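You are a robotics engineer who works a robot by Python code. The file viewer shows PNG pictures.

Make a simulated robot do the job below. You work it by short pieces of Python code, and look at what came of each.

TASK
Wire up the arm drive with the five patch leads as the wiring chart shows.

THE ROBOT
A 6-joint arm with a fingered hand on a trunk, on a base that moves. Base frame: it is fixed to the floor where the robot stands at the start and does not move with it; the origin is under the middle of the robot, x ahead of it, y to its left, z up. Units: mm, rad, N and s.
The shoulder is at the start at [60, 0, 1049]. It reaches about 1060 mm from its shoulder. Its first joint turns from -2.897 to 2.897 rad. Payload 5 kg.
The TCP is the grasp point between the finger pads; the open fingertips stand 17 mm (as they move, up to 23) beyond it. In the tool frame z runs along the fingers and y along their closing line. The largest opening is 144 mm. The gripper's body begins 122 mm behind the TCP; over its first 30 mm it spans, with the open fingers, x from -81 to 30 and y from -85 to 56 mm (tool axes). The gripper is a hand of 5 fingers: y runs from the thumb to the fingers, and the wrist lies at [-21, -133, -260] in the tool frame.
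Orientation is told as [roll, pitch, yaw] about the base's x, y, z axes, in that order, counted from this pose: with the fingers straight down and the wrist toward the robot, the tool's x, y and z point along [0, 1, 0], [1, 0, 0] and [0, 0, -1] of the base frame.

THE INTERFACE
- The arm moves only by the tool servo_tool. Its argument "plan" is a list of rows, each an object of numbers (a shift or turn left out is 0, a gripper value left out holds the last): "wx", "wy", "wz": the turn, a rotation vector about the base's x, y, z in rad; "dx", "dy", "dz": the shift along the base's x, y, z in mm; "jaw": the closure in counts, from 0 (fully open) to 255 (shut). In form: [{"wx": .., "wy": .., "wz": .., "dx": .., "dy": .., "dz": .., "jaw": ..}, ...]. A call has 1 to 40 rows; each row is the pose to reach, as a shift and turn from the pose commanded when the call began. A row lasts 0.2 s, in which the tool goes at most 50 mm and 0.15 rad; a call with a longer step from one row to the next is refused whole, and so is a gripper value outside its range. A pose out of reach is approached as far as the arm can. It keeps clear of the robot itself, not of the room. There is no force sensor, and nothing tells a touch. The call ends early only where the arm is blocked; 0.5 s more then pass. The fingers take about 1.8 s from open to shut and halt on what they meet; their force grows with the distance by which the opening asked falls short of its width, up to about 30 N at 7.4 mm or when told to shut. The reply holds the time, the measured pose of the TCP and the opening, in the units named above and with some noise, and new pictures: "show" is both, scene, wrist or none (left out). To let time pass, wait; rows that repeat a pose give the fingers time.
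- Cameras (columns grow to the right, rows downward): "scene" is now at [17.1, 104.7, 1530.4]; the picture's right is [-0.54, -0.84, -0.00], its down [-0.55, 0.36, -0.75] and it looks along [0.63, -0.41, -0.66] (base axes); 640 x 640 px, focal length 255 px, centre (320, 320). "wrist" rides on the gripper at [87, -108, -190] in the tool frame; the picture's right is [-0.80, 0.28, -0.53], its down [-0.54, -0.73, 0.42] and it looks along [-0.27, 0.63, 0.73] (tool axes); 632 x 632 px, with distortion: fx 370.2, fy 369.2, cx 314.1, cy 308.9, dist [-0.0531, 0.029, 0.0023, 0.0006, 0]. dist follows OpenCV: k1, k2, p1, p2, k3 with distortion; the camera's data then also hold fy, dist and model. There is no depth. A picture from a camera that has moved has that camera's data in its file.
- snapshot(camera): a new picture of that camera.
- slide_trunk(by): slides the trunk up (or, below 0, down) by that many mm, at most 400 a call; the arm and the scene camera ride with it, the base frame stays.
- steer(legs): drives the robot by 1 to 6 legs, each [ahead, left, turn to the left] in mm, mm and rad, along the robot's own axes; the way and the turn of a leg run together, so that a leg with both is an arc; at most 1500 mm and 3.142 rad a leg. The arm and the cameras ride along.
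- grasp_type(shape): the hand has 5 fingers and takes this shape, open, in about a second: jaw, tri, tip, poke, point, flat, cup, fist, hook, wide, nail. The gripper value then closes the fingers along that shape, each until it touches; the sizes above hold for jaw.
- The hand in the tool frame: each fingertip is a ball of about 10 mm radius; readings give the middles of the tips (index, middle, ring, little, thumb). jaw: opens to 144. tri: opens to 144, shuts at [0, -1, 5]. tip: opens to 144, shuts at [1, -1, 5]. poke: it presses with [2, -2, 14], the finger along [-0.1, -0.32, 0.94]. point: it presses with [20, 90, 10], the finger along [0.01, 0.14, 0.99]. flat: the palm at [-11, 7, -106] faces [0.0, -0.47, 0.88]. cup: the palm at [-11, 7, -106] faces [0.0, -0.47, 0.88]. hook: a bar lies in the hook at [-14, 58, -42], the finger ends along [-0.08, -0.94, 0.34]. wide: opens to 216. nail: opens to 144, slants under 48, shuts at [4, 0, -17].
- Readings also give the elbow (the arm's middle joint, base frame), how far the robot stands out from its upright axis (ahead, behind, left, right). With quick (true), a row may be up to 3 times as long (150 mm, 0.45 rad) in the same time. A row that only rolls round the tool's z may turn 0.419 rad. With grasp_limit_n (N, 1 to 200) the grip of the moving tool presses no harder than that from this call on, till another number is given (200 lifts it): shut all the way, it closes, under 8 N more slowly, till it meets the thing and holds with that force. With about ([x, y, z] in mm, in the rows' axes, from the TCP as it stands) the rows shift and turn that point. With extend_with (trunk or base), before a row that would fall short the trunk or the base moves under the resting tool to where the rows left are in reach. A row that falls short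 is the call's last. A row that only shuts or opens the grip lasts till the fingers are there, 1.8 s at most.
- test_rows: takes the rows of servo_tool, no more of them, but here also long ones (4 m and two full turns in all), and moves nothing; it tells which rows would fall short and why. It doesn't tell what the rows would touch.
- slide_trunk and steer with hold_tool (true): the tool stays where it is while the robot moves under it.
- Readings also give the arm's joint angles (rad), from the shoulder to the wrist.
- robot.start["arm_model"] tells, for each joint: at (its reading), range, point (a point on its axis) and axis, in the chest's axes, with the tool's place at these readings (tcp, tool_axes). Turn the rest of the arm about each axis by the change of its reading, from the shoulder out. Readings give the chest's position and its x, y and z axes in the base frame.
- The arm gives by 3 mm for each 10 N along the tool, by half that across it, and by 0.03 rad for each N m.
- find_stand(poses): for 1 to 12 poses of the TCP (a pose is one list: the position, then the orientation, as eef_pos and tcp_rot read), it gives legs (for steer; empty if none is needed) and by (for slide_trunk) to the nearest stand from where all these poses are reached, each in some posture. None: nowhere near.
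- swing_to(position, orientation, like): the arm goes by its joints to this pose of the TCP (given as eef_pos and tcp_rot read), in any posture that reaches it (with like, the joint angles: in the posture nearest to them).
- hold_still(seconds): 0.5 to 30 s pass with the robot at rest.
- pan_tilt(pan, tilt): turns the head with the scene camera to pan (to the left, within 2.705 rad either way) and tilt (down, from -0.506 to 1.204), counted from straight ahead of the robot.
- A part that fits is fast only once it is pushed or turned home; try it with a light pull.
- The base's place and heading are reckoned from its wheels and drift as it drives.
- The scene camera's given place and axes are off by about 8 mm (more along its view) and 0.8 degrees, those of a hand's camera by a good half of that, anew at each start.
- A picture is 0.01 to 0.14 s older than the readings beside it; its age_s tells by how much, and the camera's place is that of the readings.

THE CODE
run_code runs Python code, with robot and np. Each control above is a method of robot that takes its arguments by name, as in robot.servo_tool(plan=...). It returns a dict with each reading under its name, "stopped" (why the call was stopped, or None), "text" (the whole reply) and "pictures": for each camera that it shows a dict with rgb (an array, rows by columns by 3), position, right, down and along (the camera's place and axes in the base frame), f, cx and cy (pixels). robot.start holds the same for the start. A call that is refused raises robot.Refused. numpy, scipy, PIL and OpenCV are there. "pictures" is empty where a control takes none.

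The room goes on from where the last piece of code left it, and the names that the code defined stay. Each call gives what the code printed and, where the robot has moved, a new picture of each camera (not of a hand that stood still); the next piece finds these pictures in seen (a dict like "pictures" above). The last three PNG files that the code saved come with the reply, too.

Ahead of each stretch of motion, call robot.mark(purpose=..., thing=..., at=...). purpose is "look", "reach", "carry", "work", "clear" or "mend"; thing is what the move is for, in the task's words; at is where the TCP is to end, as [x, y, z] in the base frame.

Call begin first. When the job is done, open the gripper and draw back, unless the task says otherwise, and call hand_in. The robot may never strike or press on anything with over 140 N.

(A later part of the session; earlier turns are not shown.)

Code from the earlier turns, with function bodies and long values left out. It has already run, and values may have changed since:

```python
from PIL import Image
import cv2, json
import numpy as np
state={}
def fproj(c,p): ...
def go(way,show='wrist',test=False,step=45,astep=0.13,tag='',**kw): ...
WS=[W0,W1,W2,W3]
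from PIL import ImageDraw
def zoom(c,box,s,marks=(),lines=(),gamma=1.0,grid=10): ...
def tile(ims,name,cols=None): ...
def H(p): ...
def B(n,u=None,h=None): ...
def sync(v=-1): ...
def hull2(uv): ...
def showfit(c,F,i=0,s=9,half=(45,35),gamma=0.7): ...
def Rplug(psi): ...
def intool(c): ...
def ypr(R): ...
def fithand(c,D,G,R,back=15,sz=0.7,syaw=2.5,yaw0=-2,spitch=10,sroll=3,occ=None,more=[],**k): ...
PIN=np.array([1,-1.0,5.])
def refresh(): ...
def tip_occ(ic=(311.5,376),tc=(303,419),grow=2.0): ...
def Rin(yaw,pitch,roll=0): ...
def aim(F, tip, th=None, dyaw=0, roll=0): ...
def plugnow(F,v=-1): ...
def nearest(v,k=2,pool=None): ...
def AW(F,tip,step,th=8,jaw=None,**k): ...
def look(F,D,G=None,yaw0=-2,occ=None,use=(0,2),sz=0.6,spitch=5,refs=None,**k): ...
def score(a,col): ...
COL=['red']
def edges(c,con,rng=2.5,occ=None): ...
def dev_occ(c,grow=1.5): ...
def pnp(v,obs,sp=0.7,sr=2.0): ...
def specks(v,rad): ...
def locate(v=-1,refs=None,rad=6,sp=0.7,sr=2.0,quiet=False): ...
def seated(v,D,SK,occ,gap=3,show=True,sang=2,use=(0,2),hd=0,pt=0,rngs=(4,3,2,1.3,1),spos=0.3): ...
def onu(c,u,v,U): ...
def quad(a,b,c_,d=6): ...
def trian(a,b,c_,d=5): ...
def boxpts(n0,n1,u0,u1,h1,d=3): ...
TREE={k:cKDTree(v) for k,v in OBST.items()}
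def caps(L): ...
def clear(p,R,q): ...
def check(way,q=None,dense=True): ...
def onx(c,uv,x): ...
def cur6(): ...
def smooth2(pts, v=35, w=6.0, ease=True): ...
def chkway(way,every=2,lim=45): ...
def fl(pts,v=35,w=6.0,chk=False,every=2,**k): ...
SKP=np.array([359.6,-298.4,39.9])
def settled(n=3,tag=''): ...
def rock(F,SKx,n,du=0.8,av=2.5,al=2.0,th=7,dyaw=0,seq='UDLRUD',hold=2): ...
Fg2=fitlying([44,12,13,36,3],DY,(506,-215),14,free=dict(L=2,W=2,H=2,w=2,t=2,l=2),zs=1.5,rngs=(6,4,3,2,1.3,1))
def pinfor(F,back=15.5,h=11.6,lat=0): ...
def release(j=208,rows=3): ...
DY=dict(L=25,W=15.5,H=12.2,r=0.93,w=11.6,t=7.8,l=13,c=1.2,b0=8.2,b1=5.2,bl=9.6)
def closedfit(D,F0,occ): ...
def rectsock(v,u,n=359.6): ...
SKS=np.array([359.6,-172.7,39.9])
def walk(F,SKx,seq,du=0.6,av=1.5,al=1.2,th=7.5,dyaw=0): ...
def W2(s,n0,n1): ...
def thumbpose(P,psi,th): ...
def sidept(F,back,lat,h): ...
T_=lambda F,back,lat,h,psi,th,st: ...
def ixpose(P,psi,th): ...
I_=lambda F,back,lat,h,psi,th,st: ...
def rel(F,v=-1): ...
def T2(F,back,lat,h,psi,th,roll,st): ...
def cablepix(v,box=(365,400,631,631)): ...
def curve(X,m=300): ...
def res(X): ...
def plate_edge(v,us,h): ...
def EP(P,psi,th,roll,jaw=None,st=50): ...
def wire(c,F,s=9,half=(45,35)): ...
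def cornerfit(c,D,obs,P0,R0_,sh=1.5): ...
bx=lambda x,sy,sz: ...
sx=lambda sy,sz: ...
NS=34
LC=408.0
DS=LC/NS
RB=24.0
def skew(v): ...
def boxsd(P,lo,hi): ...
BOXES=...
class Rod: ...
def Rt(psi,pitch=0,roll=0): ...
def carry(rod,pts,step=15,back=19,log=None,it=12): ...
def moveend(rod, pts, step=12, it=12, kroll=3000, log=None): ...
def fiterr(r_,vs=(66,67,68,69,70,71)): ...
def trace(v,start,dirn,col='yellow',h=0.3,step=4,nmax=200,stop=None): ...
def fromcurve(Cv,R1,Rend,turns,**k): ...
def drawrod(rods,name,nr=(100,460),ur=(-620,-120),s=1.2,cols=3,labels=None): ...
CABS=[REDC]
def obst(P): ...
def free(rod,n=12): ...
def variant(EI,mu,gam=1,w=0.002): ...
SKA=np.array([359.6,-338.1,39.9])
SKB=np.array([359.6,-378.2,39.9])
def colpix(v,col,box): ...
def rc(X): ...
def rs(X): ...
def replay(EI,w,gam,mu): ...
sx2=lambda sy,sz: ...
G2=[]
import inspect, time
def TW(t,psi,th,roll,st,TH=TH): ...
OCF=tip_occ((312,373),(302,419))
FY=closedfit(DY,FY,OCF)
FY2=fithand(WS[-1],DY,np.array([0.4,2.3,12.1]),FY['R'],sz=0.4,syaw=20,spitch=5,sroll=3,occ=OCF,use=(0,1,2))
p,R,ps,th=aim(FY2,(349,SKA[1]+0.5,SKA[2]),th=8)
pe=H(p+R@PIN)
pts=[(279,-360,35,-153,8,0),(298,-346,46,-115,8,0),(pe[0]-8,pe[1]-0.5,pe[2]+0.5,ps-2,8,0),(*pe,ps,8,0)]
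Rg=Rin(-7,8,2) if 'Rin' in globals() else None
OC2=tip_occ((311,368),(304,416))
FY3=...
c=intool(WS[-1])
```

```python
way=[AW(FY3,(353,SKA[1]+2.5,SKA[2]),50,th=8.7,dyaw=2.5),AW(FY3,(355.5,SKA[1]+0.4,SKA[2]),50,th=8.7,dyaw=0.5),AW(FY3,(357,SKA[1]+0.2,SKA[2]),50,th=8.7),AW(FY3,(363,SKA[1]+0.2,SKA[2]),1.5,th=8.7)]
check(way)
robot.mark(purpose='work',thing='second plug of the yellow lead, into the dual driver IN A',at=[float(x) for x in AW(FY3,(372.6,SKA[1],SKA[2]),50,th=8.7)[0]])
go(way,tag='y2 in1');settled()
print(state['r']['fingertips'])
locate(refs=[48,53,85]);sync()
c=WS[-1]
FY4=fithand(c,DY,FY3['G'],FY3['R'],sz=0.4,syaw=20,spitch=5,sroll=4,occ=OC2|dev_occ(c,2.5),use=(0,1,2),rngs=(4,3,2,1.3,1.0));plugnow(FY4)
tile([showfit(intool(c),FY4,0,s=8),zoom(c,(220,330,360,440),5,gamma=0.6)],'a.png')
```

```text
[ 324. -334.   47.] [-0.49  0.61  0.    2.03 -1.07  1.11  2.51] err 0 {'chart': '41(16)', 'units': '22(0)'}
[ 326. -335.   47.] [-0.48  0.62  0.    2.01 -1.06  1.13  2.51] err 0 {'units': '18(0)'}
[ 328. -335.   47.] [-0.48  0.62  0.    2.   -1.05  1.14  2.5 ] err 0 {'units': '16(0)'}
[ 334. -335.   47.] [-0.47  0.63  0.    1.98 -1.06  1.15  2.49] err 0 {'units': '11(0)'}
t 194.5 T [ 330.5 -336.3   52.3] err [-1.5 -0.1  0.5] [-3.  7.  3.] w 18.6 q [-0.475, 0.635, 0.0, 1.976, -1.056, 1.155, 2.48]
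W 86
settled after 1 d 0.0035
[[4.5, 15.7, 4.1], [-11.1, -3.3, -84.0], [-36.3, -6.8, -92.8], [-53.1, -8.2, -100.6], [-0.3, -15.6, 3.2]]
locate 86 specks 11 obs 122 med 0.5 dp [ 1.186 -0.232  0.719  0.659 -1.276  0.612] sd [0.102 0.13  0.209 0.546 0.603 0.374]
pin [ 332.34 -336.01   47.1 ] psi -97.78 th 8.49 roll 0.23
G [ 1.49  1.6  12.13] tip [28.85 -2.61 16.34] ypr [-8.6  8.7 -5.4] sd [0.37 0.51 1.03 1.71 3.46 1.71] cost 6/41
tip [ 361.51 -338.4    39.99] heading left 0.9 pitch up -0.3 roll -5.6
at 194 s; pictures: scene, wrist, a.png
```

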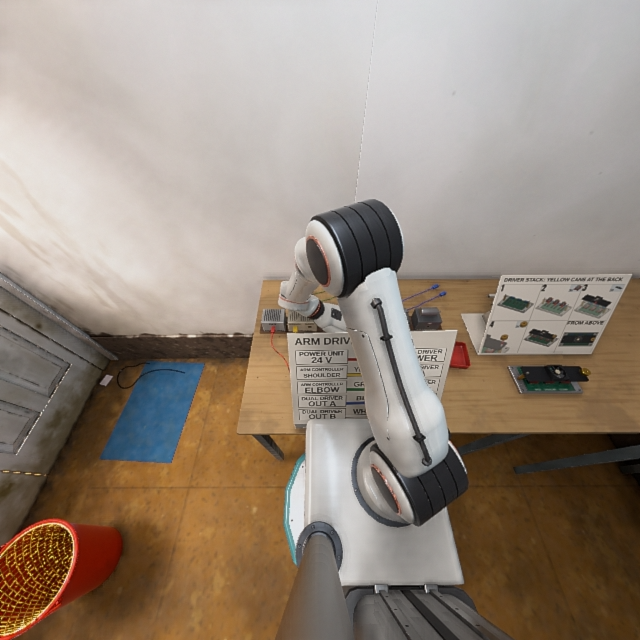

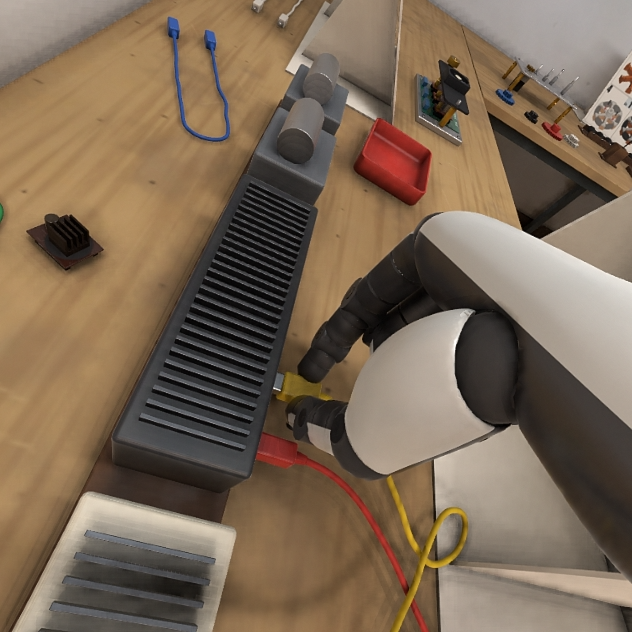

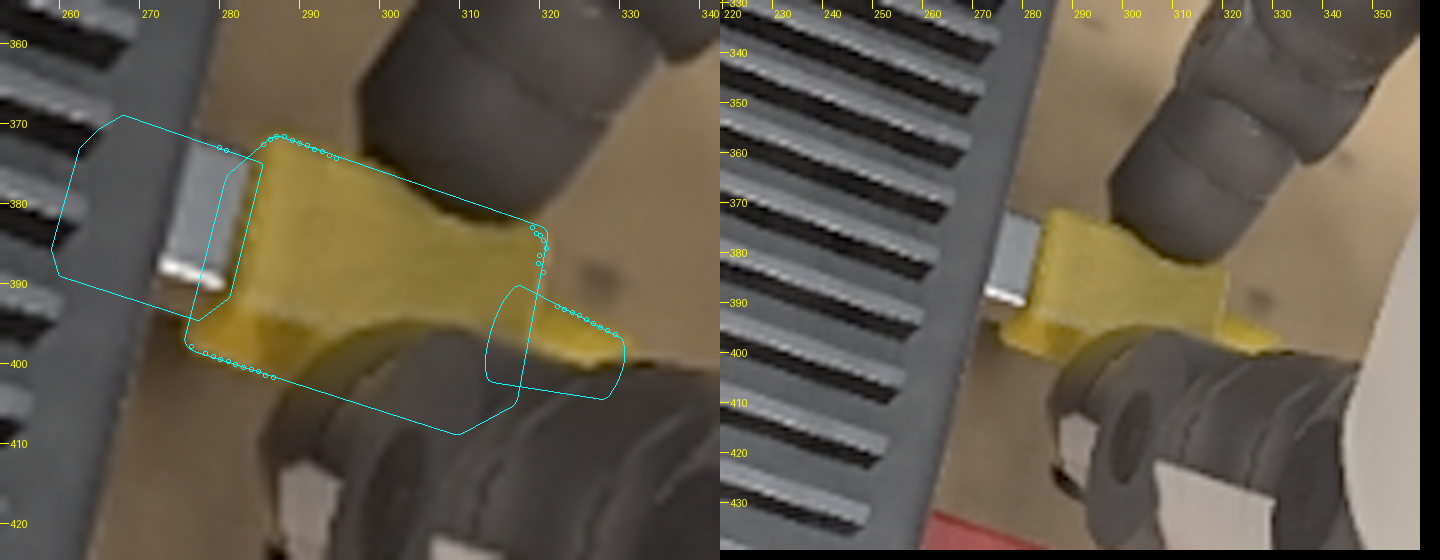

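```python
def Fmod(G,yaw,pitch,D,back=15):
    R=Rin(yaw,pitch,0);G=np.array(G,float);return dict(D=D,R=R,G=G,p=G+back*R[:,0],tip=G+(back+D['l'])*R[:,0])
Fm=Fmod(FY4['G'],-5,8.7,DY)
way=[AW(Fm,(364,SKA[1]+0.3,SKA[2]),50,th=8.2),AW(Fm,(365.7,SKA[1]+0.3,SKA[2]),50,th=8)]+walk(Fm,SKA,W2('LDURLD',367.2,372),du=0.5,av=2.0,al=1.5,th=7.7)
go(way,tag='y2 in2');settled()
print(state['r']['fingertips'])
locate(refs=[48,53,85,86]);sync()
Fs=seated(-1,DY,SKA,OC2,gap=4,sang=3,use=(0,1,2))
```

```text
t 197.7 T [ 338.  -334.9   52.2] err [-2.9  1.4 -0. ] [-0. -2.  2.] w 17.7 q [-0.466, 0.635, 0.0, 1.969, -1.072, 1.134, 2.44]
W 87
settled after 1 d 0.0027
[[1.4, 16.2, 3.7], [-11.7, -3.5, -83.5], [-36.3, -6.8, -92.8], [-53.1, -8.2, -100.6], [-0.3, -15.6, 3.2]]
locate 87 specks 11 obs 191 med 0.45 dp [-0.342 -0.774  0.92   0.925  0.523  0.219] sd [0.065 0.085 0.141 0.465 0.609 0.33 ]
pin [ 340.37 -335.13   47.91] psi -94.90 th 7.92 roll -0.04
front [ 353.99 -338.11   39.9 ] gap 5.61 +- 0.56 heading -0.5 pitch 0.4 roll -1.2 n 14 cost 2
in tool: axis at x=1 [ 1.    1.8  13.17] back 12.7 ypr [-4.4  7.5 -1.2]
at 198 s; pictures: scene, wrist, a.png
```

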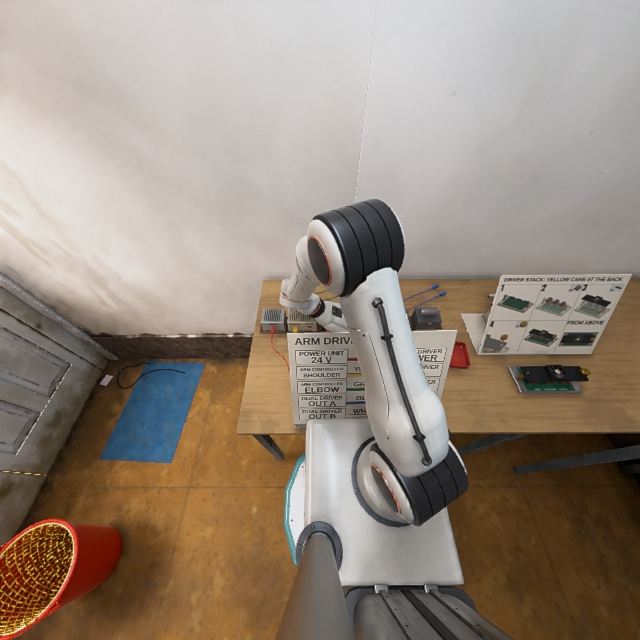

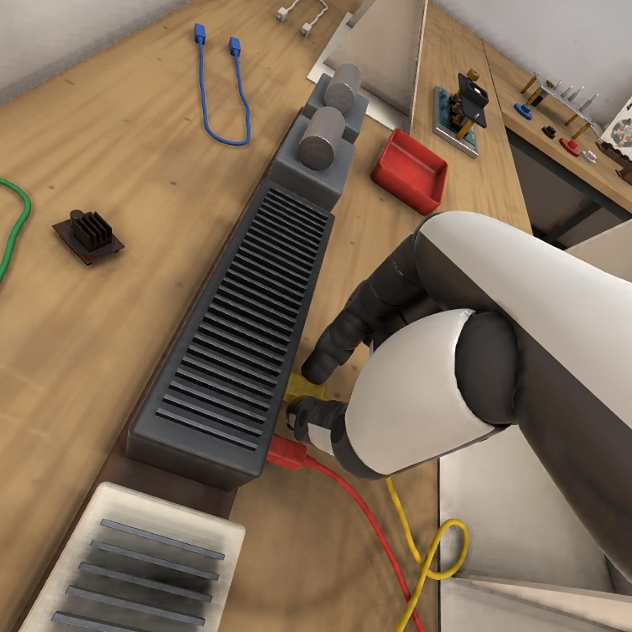

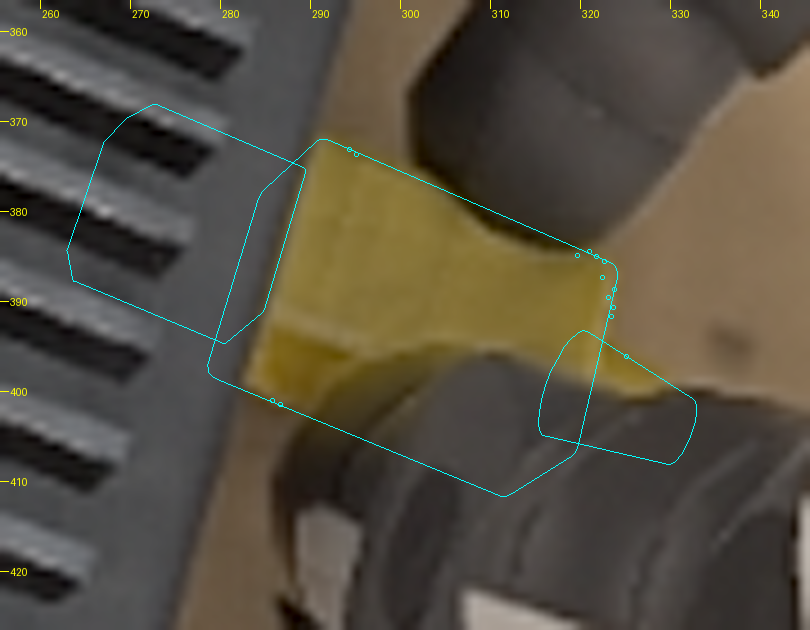

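```python
Fm=Fmod([1.49,1.75,12.6],-4.5,7.8,DY)
print(H(state['pc']+state['Rc']@Fm['tip']))
way=walk(Fm,SKA,W2('RULDRULD',370.5,377),du=0.3,av=2.3,al=1.7,th=7.5)
go(way,tag='y2 in3');settled()
print(state['r']['fingertips'])
locate(refs=[53,85,86,87])
Fs=seated(-1,DY,SKA,tip_occ((313,371),(304,416),0.5),gap=1,sang=3,use=(0,1,2))
```

```text
[ 369.663 -338.211   40.498]
t 201.2 T [ 342.8 -336.4   50.5] err [-3.3  0.  -1.9] [-0.  7. -5.] w 17.7 q [-0.457, 0.649, 0.0, 1.943, -1.065, 1.148, 2.41]
W 88
settled after 1 d 0.0025
[[1.4, 16.2, 3.7], [-11.7, -3.5, -83.5], [-36.3, -6.8, -92.8], [-53.1, -8.2, -100.6], [-0.8, -13.5, 2.5]]
locate 88 specks 11 obs 209 med 0.29 dp [ 0.767  0.141  1.116 -0.029 -0.961  0.875] sd [0.056 0.068 0.118 0.421 0.551 0.28 ]
pin [ 345.36 -335.31   46.79] psi -94.82 th 7.23 roll 0.08
front [ 359.5  -338.06   39.87] gap 0.10 +- 0.44 heading -0.3 pitch 0.0 roll -1.3 n 17 cost 1
in tool: axis at x=1 [ 1.    1.6  11.98] back 13.5 ypr [-4.5  7.2 -1.2]
at 201 s; pictures: scene, wrist, a.png
```

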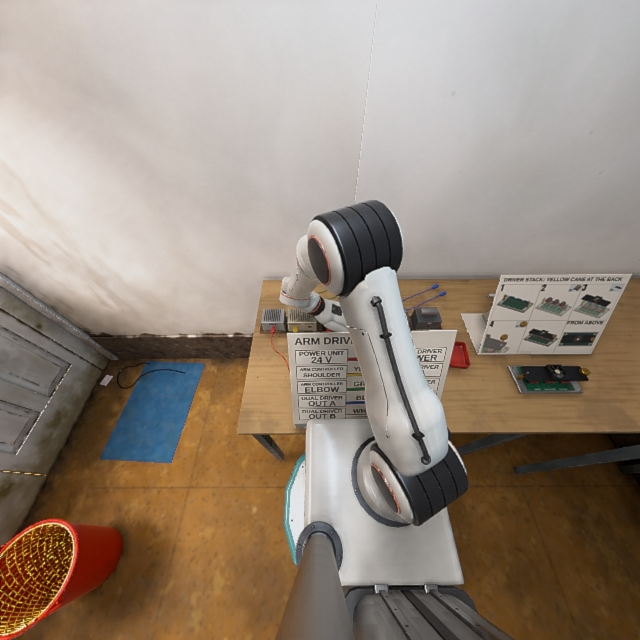

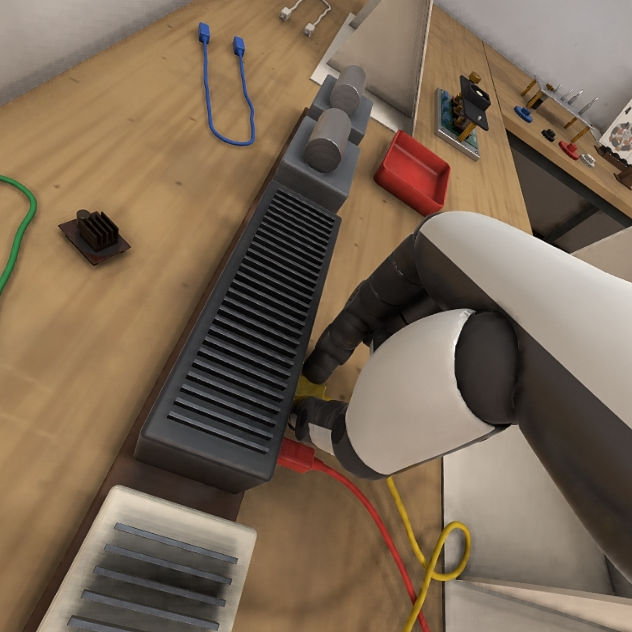

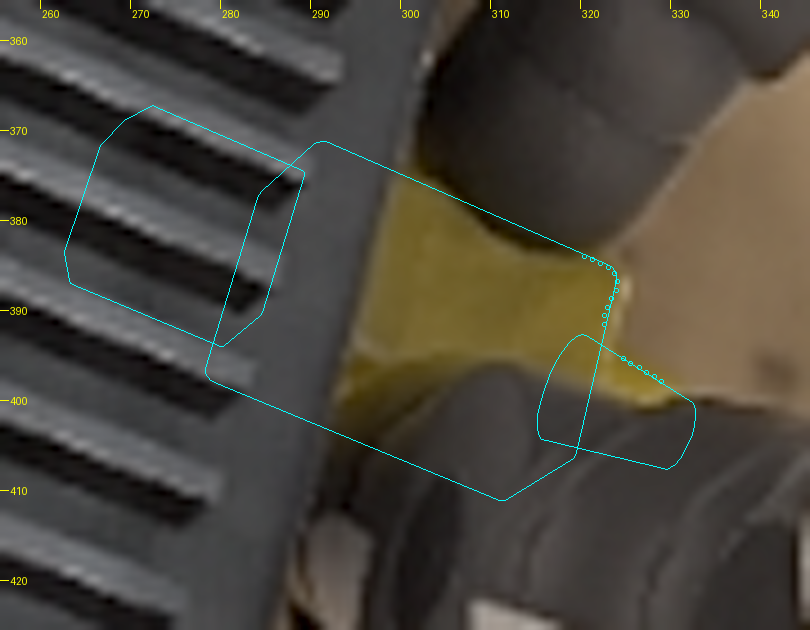

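```python
ims=[zoom(WS[i],(305,372,340,407),14,gamma=0.7,grid=5) for i in(86,87,88)]
tile(ims,'a.png')
for i in(85,86,87,88):
    a=WS[i]['rgb'].astype(float)
    print(i,(a[388,314:330,:].mean(1)).round(), ((a[388,314:330,0]+a[388,314:330,1])/2-a[388,314:330,2]).round())
```

```text
85 [66. 68. 66. 67. 65. 66. 64. 76. 73. 74. 73. 74. 72. 73. 73. 73.] [67. 66. 64. 64. 64. 63. 56. 48. 41. 38. 38. 38. 38. 38. 38. 38.]
86 [71. 71. 72. 71. 70. 72. 77. 75. 70. 71. 69. 62. 55. 55. 59. 62.] [64. 64. 64. 64. 65. 64. 56. 47. 38. 36. 33. 31. 28. 28. 28. 30.]
87 [62. 63. 62. 62. 64. 66. 67. 64. 66. 81. 71. 68. 72. 74. 77. 78.] [58. 58. 58. 58. 60. 62. 66. 68. 68. 62. 50. 40. 36. 36. 36. 38.]
88 [ 51.  53.  52.  57.  58.  61.  60.  60.  60.  59.  70. 112.  67.  70.
  70.  69.] [50. 52. 54. 57. 58. 60. 60. 62. 63. 62. 58. 49. 40. 36. 34. 34.]
at 201 s; pictures: a.png
```

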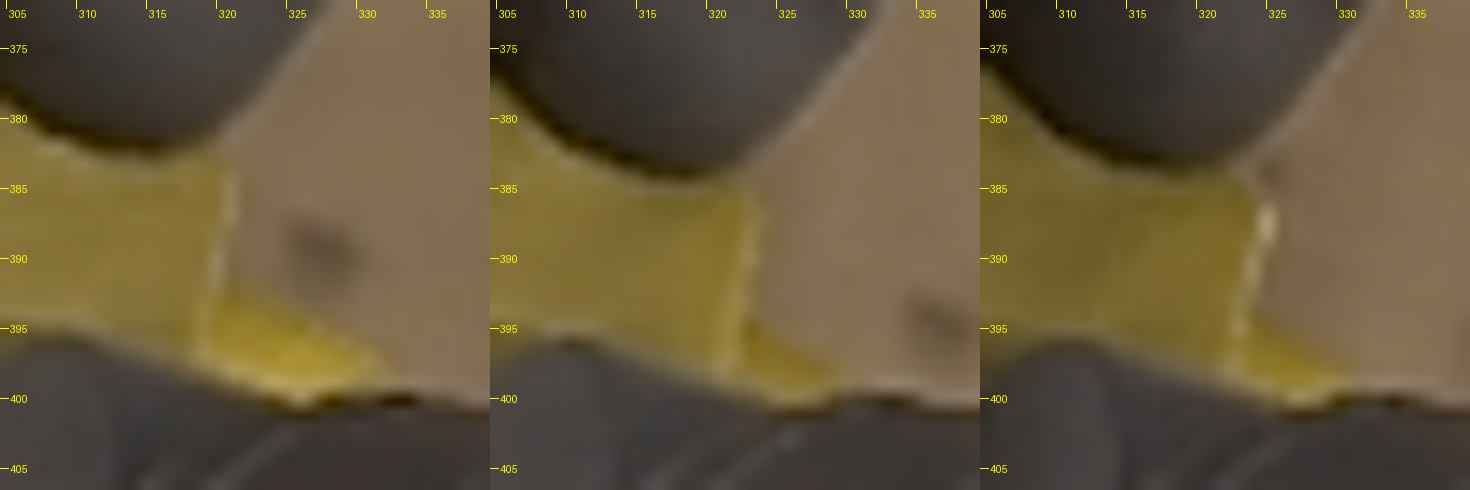

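```python
way=walk(Fm,SKA,W2('LURD',377.5,379),du=0.3,av=2.0,al=1.5,th=7.5)
go(way,tag='y2 in4');settled()
print(state['r']['fingertips'])
locate(refs=[53,86,87,88])
Fs=seated(-1,DY,SKA,tip_occ((313,371),(304,416),0.5),gap=1,sang=3,use=(0,1,2))
def rearedge(v,D,SK,ys=(-5,-3.5,-2),gap=0):
    # how far the rear top edge seen in the picture lies behind that of a flush plug (mm)
    c=WS[v];a=c['rgb'].astype(np.float32);out=[]
    ch={'yellow':(a[...,0]+a[...,1])/2-a[...,2],'green':a[...,1]-a[...,0],'blue':a[...,2]-a[...,0],'red':a[...,0]-a[...,1],'white':a[...,2]}[COL[0]]
    from scipy.ndimage import map_coordinates
    for y in ys:
        s=np.arange(-4,5,0.05);P=np.array([B(SK[0]-D['L']-x,SK[1]+y,SK[2]+D['H']/2-0.4) for x in s]);uv=fproj(c,P)
        g=map_coordinates(ch,[uv[:,1],uv[:,0]],order=1);d=-np.gradient(cv2.GaussianBlur(g[None],(0,0),8)[0]);out.append(s[d[20:-20].argmax()+20])
    return np.round(out,2)
for v in(87,88,len(WS)-1): print(v,rearedge(v,DY,SKA))
for i,c in enumerate(WS):
    if str(c.get('tag','')).startswith('yel1'): print(i,c['tag'])
```

```text
t 203.5 T [ 345.6 -335.1   51.4] err [-2.2  1.2 -1. ] [ 1.  6. -9.] w 18.1 q [-0.454, 0.654, 0.0, 1.934, -1.065, 1.15, 2.405]
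W 89
settled after 1 d 0.0032
[[1.1, 16.7, 3.9], [-11.5, -3.0, -84.3], [-36.3, -6.8, -92.8], [-53.1, -8.2, -100.6], [-5.8, -13.5, 1.7]]
locate 89 specks 11 obs 249 med 0.4 dp [ 0.144  0.113  0.096  0.769 -0.294 -1.751] sd [0.046 0.052 0.097 0.405 0.547 0.27 ]
pin [ 348.98 -335.49   46.59] psi -94.95 th 7.33 roll 0.03
front [ 359.65 -338.14   39.92] gap -0.05 +- 0.48 heading 1.3 pitch -0.8 roll -0.3 n 19 cost 2
in tool: axis at x=1 [ 1.    1.82 11.58] back 10.1 ypr [-6.3  8.1 -0.3]
87 [-1.7 -2.4 -3. ]
88 [0.8  0.8  0.85]
89 [1.   1.   3.55]
54 yel1 pre
55 yel1 close
56 yel1 front
57 yel1 in1
58 yel1 in2
59 yel1 in3
60 yel1 in4
61 yel1 in5
62 yel1 pull
at 203 s; pictures: scene, wrist, a.png
```

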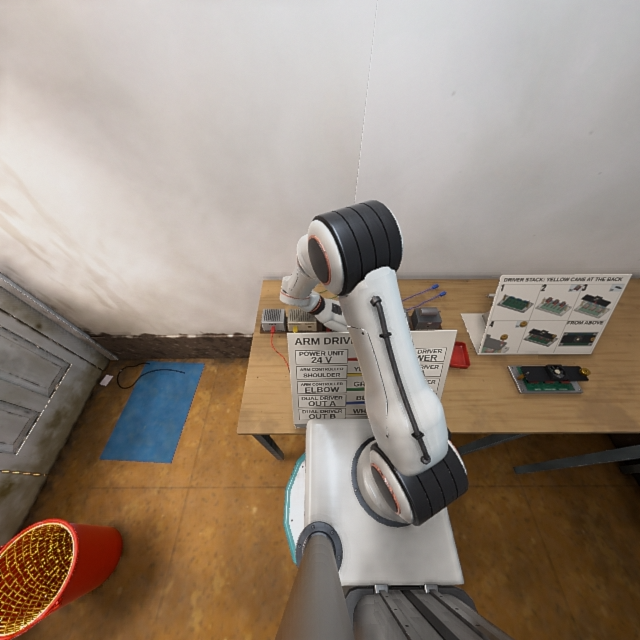

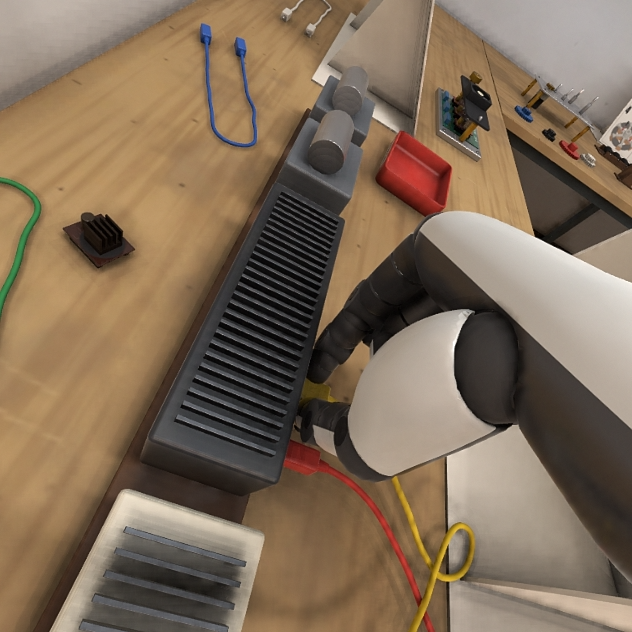

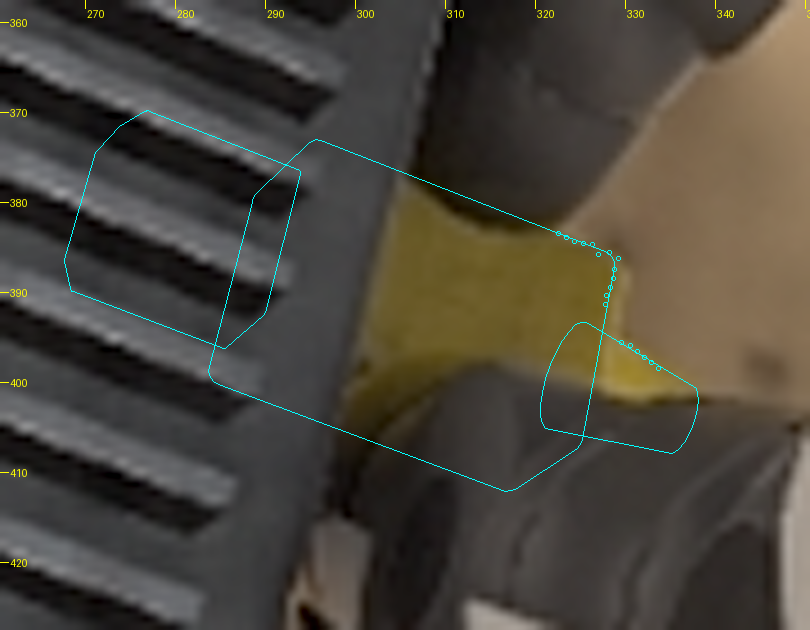

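```python
for v in(59,60,61,62): print(v,WS[v]['tag'],rearedge(v,DY,SKS,ys=(-6,-5,-4,-3,-2)), H(WS[v]['position']).round(1))
for v in(88,89): print(v,rearedge(v,DY,SKA,ys=(-6,-5,-4,-3,-2)),H(WS[v]['position']).round(1))
def flushwire(v,D,SK,s=9,half=(35,30)):
    F=dict(D=D,p=B(SK),R=Rplug(-90));c=WS[v];L_=[]
    V=np.array([[x,y,z] for x in(-D['L'],0) for y,z in((D['W']/2,D['H']/2),(-D['W']/2,D['H']/2),(-D['W']/2,-D['H']/2),(D['W']/2,-D['H']/2))]);uv=fproj(c,V@F['R'].T+F['p'])
    L_=[uv[[0,1,2,3,0]],uv[[4,5,6,7,4]]]+[uv[[i,i+4]] for i in range(4)];m=uv.mean(0)
    return zoom(c,(m[0]-half[0],m[1]-half[1],m[0]+half[0],m[1]+half[1]),s,lines=L_,gamma=0.6)
tile([flushwire(61,DY,SKS),flushwire(62,DY,SKS),flushwire(88,DY,SKA),flushwire(89,DY,SKA)],'a.png',cols=2)
```

```text
59 yel1 in3 [3.95 3.95 3.95 3.95 3.1 ] [394.9 -58.8 252. ]
60 yel1 in4 [0.85 0.85 0.85 0.95 0.9 ] [401.4 -59.1 251.8]
61 yel1 in5 [ 0.1  -0.   -0.    0.05  0.3 ] [402.4 -59.  251.2]
62 yel1 pull [0.55 0.65 0.7  0.65 0.75] [398.7 -59.4 252.8]
88 [0.95 0.8  0.8  0.75 0.85] [ 416.9 -233.   251.6]
89 [0.9  1.   0.9  1.   3.55] [ 420.4 -233.5  251.6]
at 203 s; pictures: a.png
```

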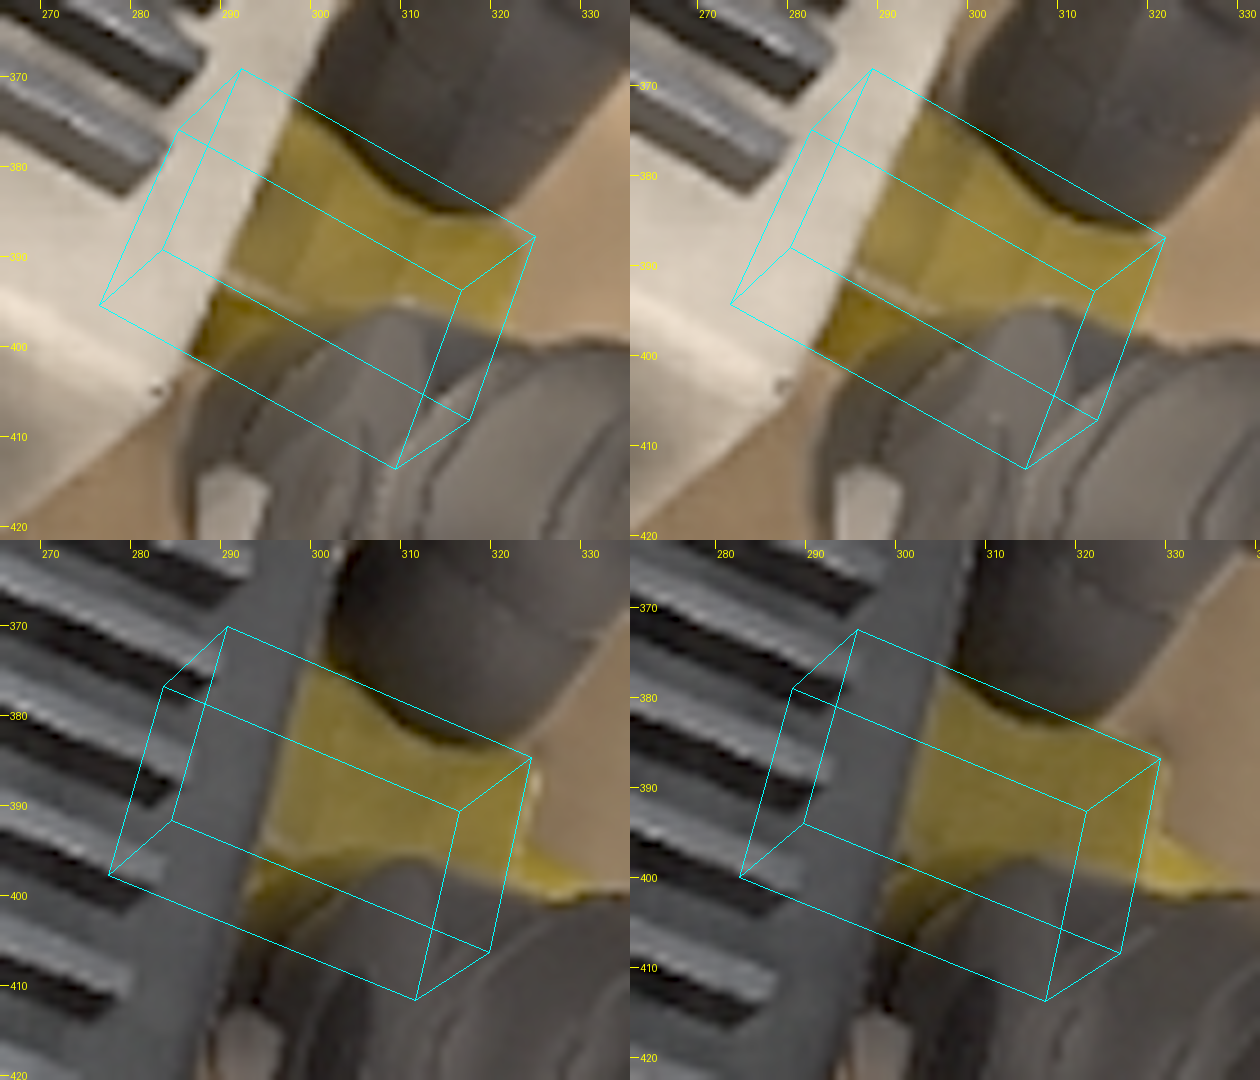

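```python
way=[AW(Fm,(n,SKA[1]+0.3,SKA[2]),50,th=7.5) for n in(375,372,370,370)]
go(way,tag='y2 pull');settled()
print(state['r']['fingertips'])
locate(refs=[53,86,87,88,89])
Fs=seated(-1,DY,SKA,tip_occ((313,371),(304,416),0.5),gap=1,sang=3,use=(0,1,2))
print(rearedge(-1,DY,SKA,ys=(-6,-5,-4,-3,-2)),'commanded pin',cur6()[:3])
flushwire(-1,DY,SKA).save('b.png')
```

```text
t 204.4 T [ 344.8 -335.7   50.9] err [ 5.7 -1.  -1.5] [ 3. -5. -2.] w 18.3 q [-0.461, 0.642, 0.0, 1.955, -1.072, 1.134, 2.428]
W 90
settled after 1 d 0.0041
[[1.4, 17.0, 4.3], [-11.5, -3.0, -84.3], [-36.3, -6.8, -92.8], [-53.1, -8.2, -100.6], [-2.3, -13.4, 3.5]]
locate 90 specks 11 obs 376 med 0.4 dp [ 0.024  0.084 -0.401  0.829 -0.213 -0.429] sd [0.033 0.039 0.075 0.31  0.396 0.214]
pin [ 346.56 -334.67   46.75] psi -94.53 th 7.70 roll -0.16
front [ 359.11 -338.08   39.89] gap 0.49 +- 0.43 heading -1.0 pitch 0.4 roll -0.1 n 17 cost 1
in tool: axis at x=1 [ 1.    2.17 12.01] back 11.9 ypr [-3.6  7.3 -0.3]
[1.25 1.3  1.35 1.2  1.3 ] commanded pin [np.float64(340.74087877444003), np.float64(-334.94344475431376), np.float64(47.528792185023576)]
at 204 s; pictures: scene, wrist, a.png, b.png
```

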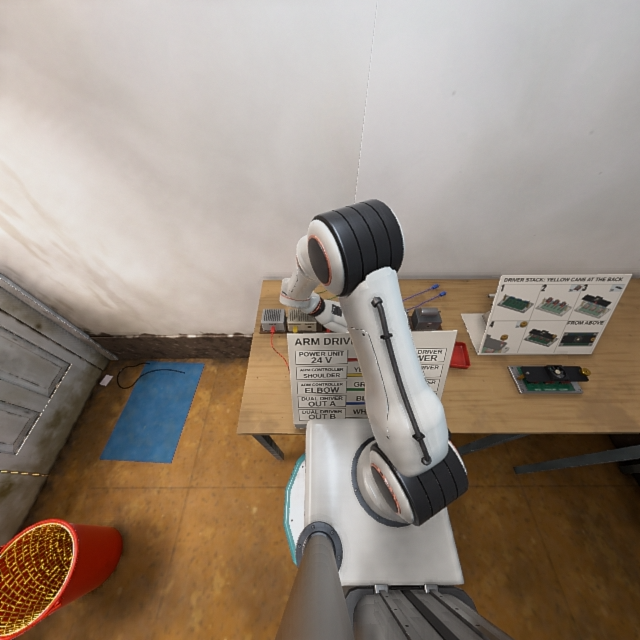

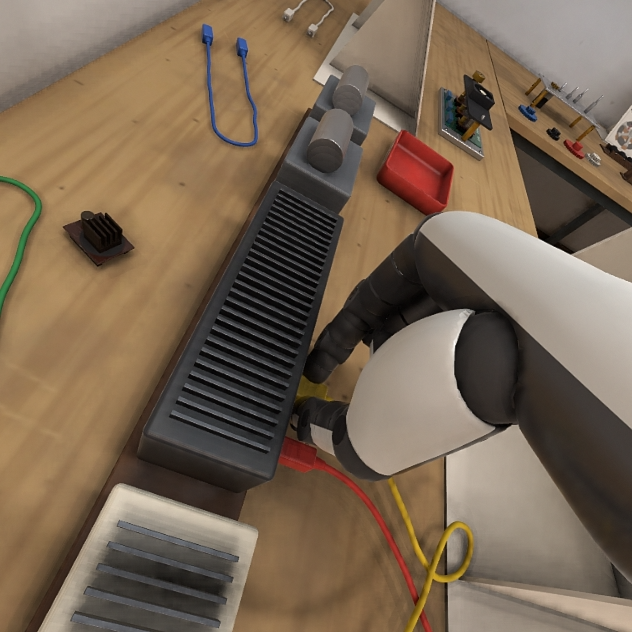

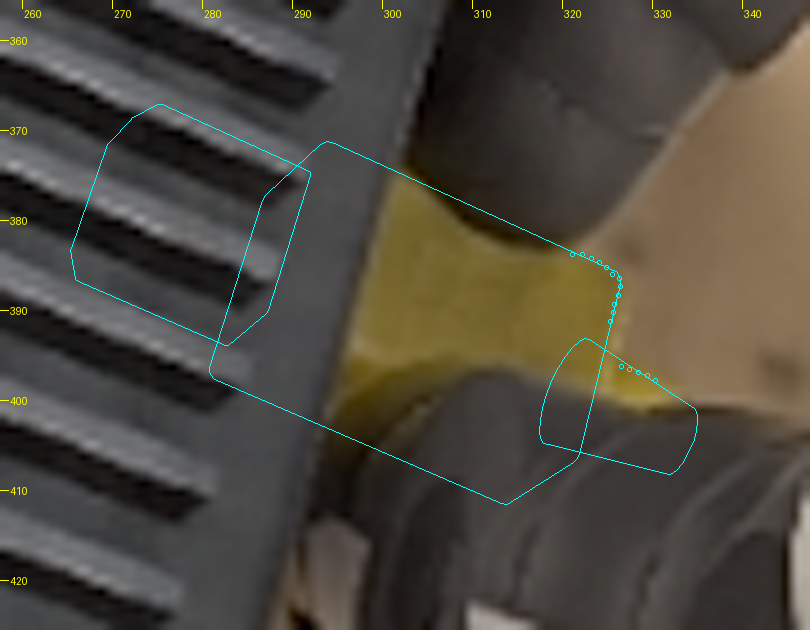

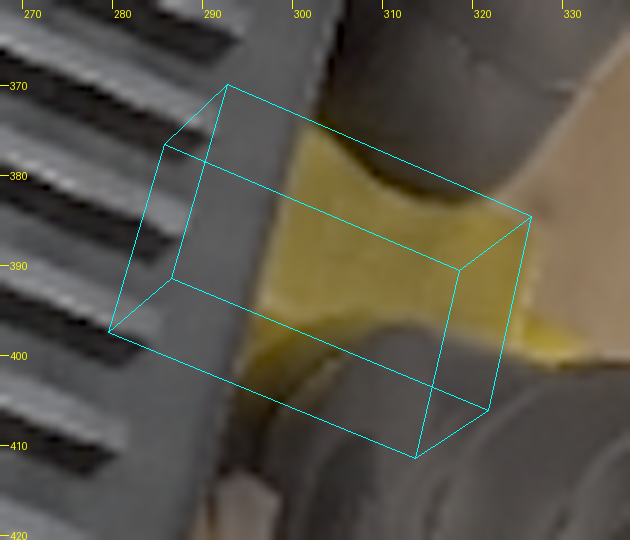

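```python
import os,multiprocessing
print(os.cpu_count())
print(BOXES)
```

```text
2
[(array([ 359.6, -484. ,  -50. ]), array([425., -50.,  72.])), (array([ 359.6, -724. ,  -50. ]), array([ 425., -484.,   70.])), (array([ 372., -712.,  -50.]), array([ 412., -526.,  103.])), (array([ 353.5, -745. ,  -50. ]), array([431. , -35. ,  10.3])), (array([   0., -607.,  -50.]), array([ 199. , -186. ,    1.3])), (array([ 205., -805.,  -50.]), array([ 312., -665.,   28.])), (array([  655., -1500.,   -50.]), array([ 900.,  200., 2000.]))]
at 204 s; pictures: none, as the robot has not moved
```

```python
print(NS,DS,LC,RB,DY,len(CABS) if 'CABS' in globals() else None)
print({k:(v if k not in('E',) else None) for k,v in Fg2.items() if k in('front','psi')})
print([(round(g.EI),g.gam,g.w,g.mu) if hasattr(g,'EI') else type(g) for g in G2])
tile([Image.fromarray(WS[i]['rgb']) for i in(44,12)],'a.png')
```

```text
34 12.0 408.0 24.0 {'L': 25, 'W': 15.5, 'H': 12.2, 'r': 0.93, 'w': 11.6, 't': 7.8, 'l': 13, 'c': 1.2, 'b0': 8.2, 'b1': 5.2, 'bl': 9.6} 1
{'psi': np.float64(21.45359390406493), 'front': array([ 495.742, -217.503,    4.603])}
[(1533, np.float64(0.8116053034301748), np.float64(0.0018407525116616533), 0.8734561259983459), (1278, np.float64(0.6558353452788112), np.float64(0.0037191493592977774), 0.7309961268545312), (2323, np.float64(0.7370547642017873), np.float64(0.003567371174029367), 0.9614870853529329), (1264, np.float64(0.8018960507451207), np.float64(0.002493529323340549), 0.4628548667080983), (1744, np.float64(0.7939878433793905), np.float64(0.0023380750962027417), 0.9971058925889709), (1958, np.float64(1.2135602832305057), np.float64(0.0034969924571188783), 0.978698810085166), (3298, np.float64(0.7209438822562736), np.float64(0.006661223425214765), 0.5321788760710706), (1505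, np.float64(0.924842964547809), np.float64(0.0022690302441039523), 0.5901234171104887), (2018, np.float64(0.7832923282242404), np.float64(0.004570938472591482), 0.7560170465760832), (1561, np.float64(1.0334258614533052), np.float64(0.0024449799589585527), 0.53611969947994), (2069, np.float64(0.6213414076436576), np.float64(0.002858828864542637), 0.7550949153647042), (1019, np.float64(1.0643411831381309), np.float64(0.0014482709902433452), 0.47142569174702187), (1844, np.float64(1.4241208899527609), np.float64(0.001918244254845033), 0.8545267806453427), (2439, np.float64(1.1991324673324457), np.float64(0.006453264745116231), 0.985552899850929)]
at 204 s; pictures: a.png
```

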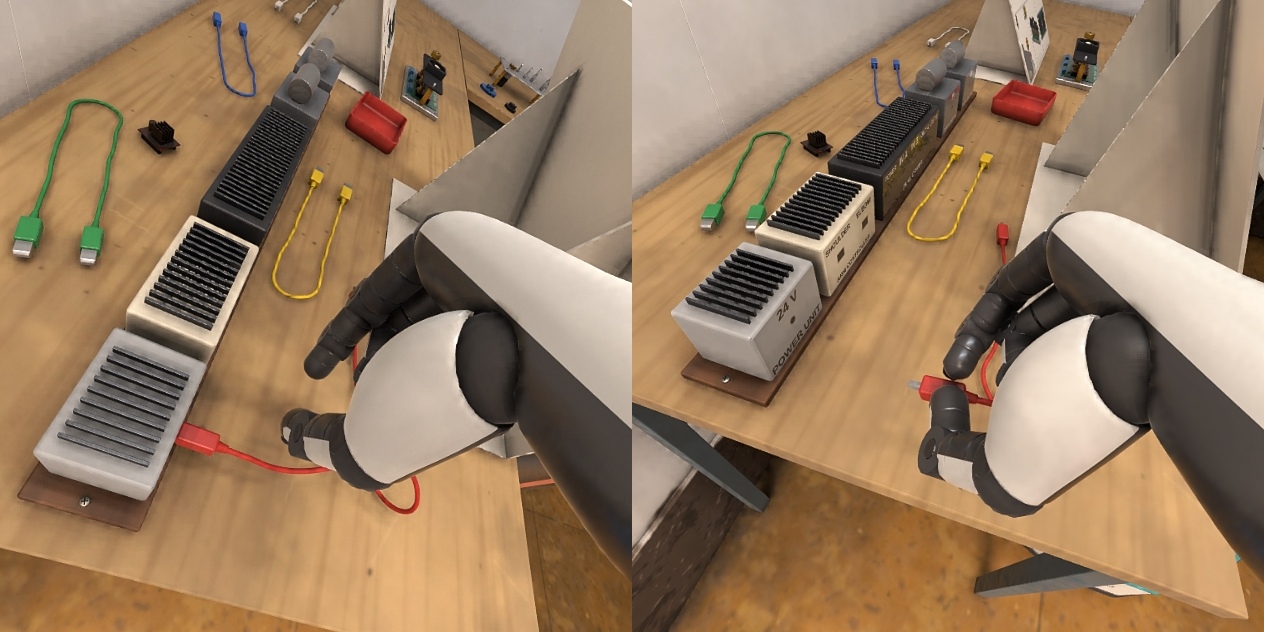

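```python
import copy
def mkgreen(EI=1800,gam=0.85,w=0.003,mu=0.7):
    R=Rt(21.5);f=np.array([495.7,-217.5,4.4]);rod=Rod(f-34.6*R[:,0],R,+1,EI,gam,w,DY,mu);rod.solve(20,fric=False);rod.solve(10);return rod
t=time.time();rod=mkgreen();print(rod.plug(),rod.P[17].round(),time.time()-t)
g0=np.array([495.7,-217.5,4.4])-15.8*Rt(21.5)[:,0];print(g0)
log=[];t=time.time()
carry(rod,[(*g0,21.5),(g0[0],g0[1],100,21.5),(g0[0],g0[1],200,21.5),(g0[0],g0[1],400,21.5)],step=20,log=log);print(time.time()-t)
for a,P_,pl in log: print(a.round(),pl,'U',P_[17].round(),'low %.0f'%P_[:,2].min())
def drawside(Ps,name,ax=1,rg=(-620,-120),hr=(-10,450),s=0.9,cols=4,labels=None):
    ims=[]
    for k,P_ in enumerate(Ps):
        im=Image.new('RGB',(int((rg[1]-rg[0])*s),int((hr[1]-hr[0])*s)),(70,70,70));d=ImageDraw.Draw(im);f=lambda x,h:((rg[1]-x)*s,(hr[1]-h)*s)
        if ax==0:
            d.rectangle([f(425,72),f(359.6,-2)],outline='white');d.line([f(160,320),f(40,0)],fill='white');d.line([f(160,320),f(188,0)],fill='gray')
        d.line([f(rg[0],-1.7),f(rg[1],-1.7)],fill='white')
        d.line([f(p[ax],p[2]) for p in P_[:NS]],fill='lime',width=3);d.polygon([f(*p) for p in hull2(P_[NS:NS+12][:,[ax,2]])],outline='cyan')
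        if labels: d.text((5,5),labels[k],fill='white')
        ims.append(im)
    tile(ims,name,cols)
idx=range(2,len(log),3)
drawside([log[i][1] for i in idx],'a.png',labels=[str(log[i][0].round()) for i in idx],s=0.6)
drawrod([log[i][1] for i in idx],'b.png',nr=(340,660),ur=(-520,-120),s=0.8,cols=4)
```

```text
[ 540.7 -199.8    4.3   21.5    0.6   -0. ] [ 610. -411.    0.] 0.08679771423339844
[ 501.491 -232.201    4.4  ]
1.1241750717163086
[ 501. -232.   24.   22.] [ 540.7 -199.7    4.3   21.5    0.6    0. ] U [ 610. -411.    0.] low -2
[ 501. -232.   44.   22.] [ 540.7 -199.7    4.3   21.5    0.5    0. ] U [ 608. -411.    0.] low -2
[ 501. -232.   64.   22.] [ 540.6 -199.6    4.3   21.7    0.5    0.1] U [ 603. -410.    0.] low -2
[ 501. -232.   84.   22.] [ 540.4 -199.5    4.3   22.2    0.5    0.2] U [ 593. -410.    1.] low -2
[ 501. -232.  103.   22.] [ 539.9 -199.4    4.3   23.7    0.4    0.3] U [ 580. -408.    2.] low -2
[ 501. -232.  123.   22.] [ 539.5 -199.3    4.3   25.2    0.4    0.6] U [ 574. -405.    8.] low -2
[ 501. -232.  143.   22.] [ 539.5 -199.2    4.3   25.5    0.5    0.9] U [ 535. -400.   11.] low -2
[ 501. -232.  163.   22.] [ 539.7 -199.     4.4   25.     0.7    1.3] U [ 529. -399.   28.] low -2
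[ 501. -232.  182.   22.] [ 540.7 -198.     4.3   21.9    0.5    1.4] U [ 527. -398.   47.] low -2
[ 501. -232.  202.   22.] [ 541.3 -197.3    4.2   19.9    0.2    1.4] U [ 531. -396.   64.] low -2
[ 501. -232.  222.   22.] [ 541.6 -196.9    4.2   18.5   -0.1    1.4] U [ 535. -392.   80.] low -2
[ 501. -232.  242.   22.] [ 541.8 -196.4    4.1   16.9   -0.7    1.8] U [ 542. -387.   96.] low -2
[ 501. -232.  262.   22.] [ 541.8 -195.4    4.1   10.8   -1.4    2.3] U [ 541. -380.  109.] low -2
[ 501. -232.  281.   22.] [ 541.9 -192.6    4.    -4.7   -7.8    2.3] U [ 532. -374.  123.] low -2
[ 501. -232.  301.   22.] [ 543.9 -192.     5.9   -4.4  -11.2   18.4] U [ 531. -366.  136.] low -2
[ 501. -232.  321.   22.] [ 548.7 -191.5    7.7   -1.2  -14.5   50.6] U [ 527. -356.  148.] low -2
[ 501. -232.  341.   22.] [ 552.5 -190.6    8.6   -4.9  -24.1   88.2] U [ 511. -343.  162.] low -2
[ 501. -232.  360.   22.] [ 552.6 -188.3   10.3   -6.8  -35.9   89.7] U [ 514. -332.  176.] low -2
[ 501. -232.  380.   22.] [ 552.9 -185.7   11.5   -8.4  -47.5   90.4] U [ 515. -315.  190.] low -2
[ 501. -232.  400.   22.] [ 553.2 -183.4   12.2  -11.   -58.1   91.3] U [ 518. -294.  204.] low -2
at 204 s; pictures: a.png, b.png
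```

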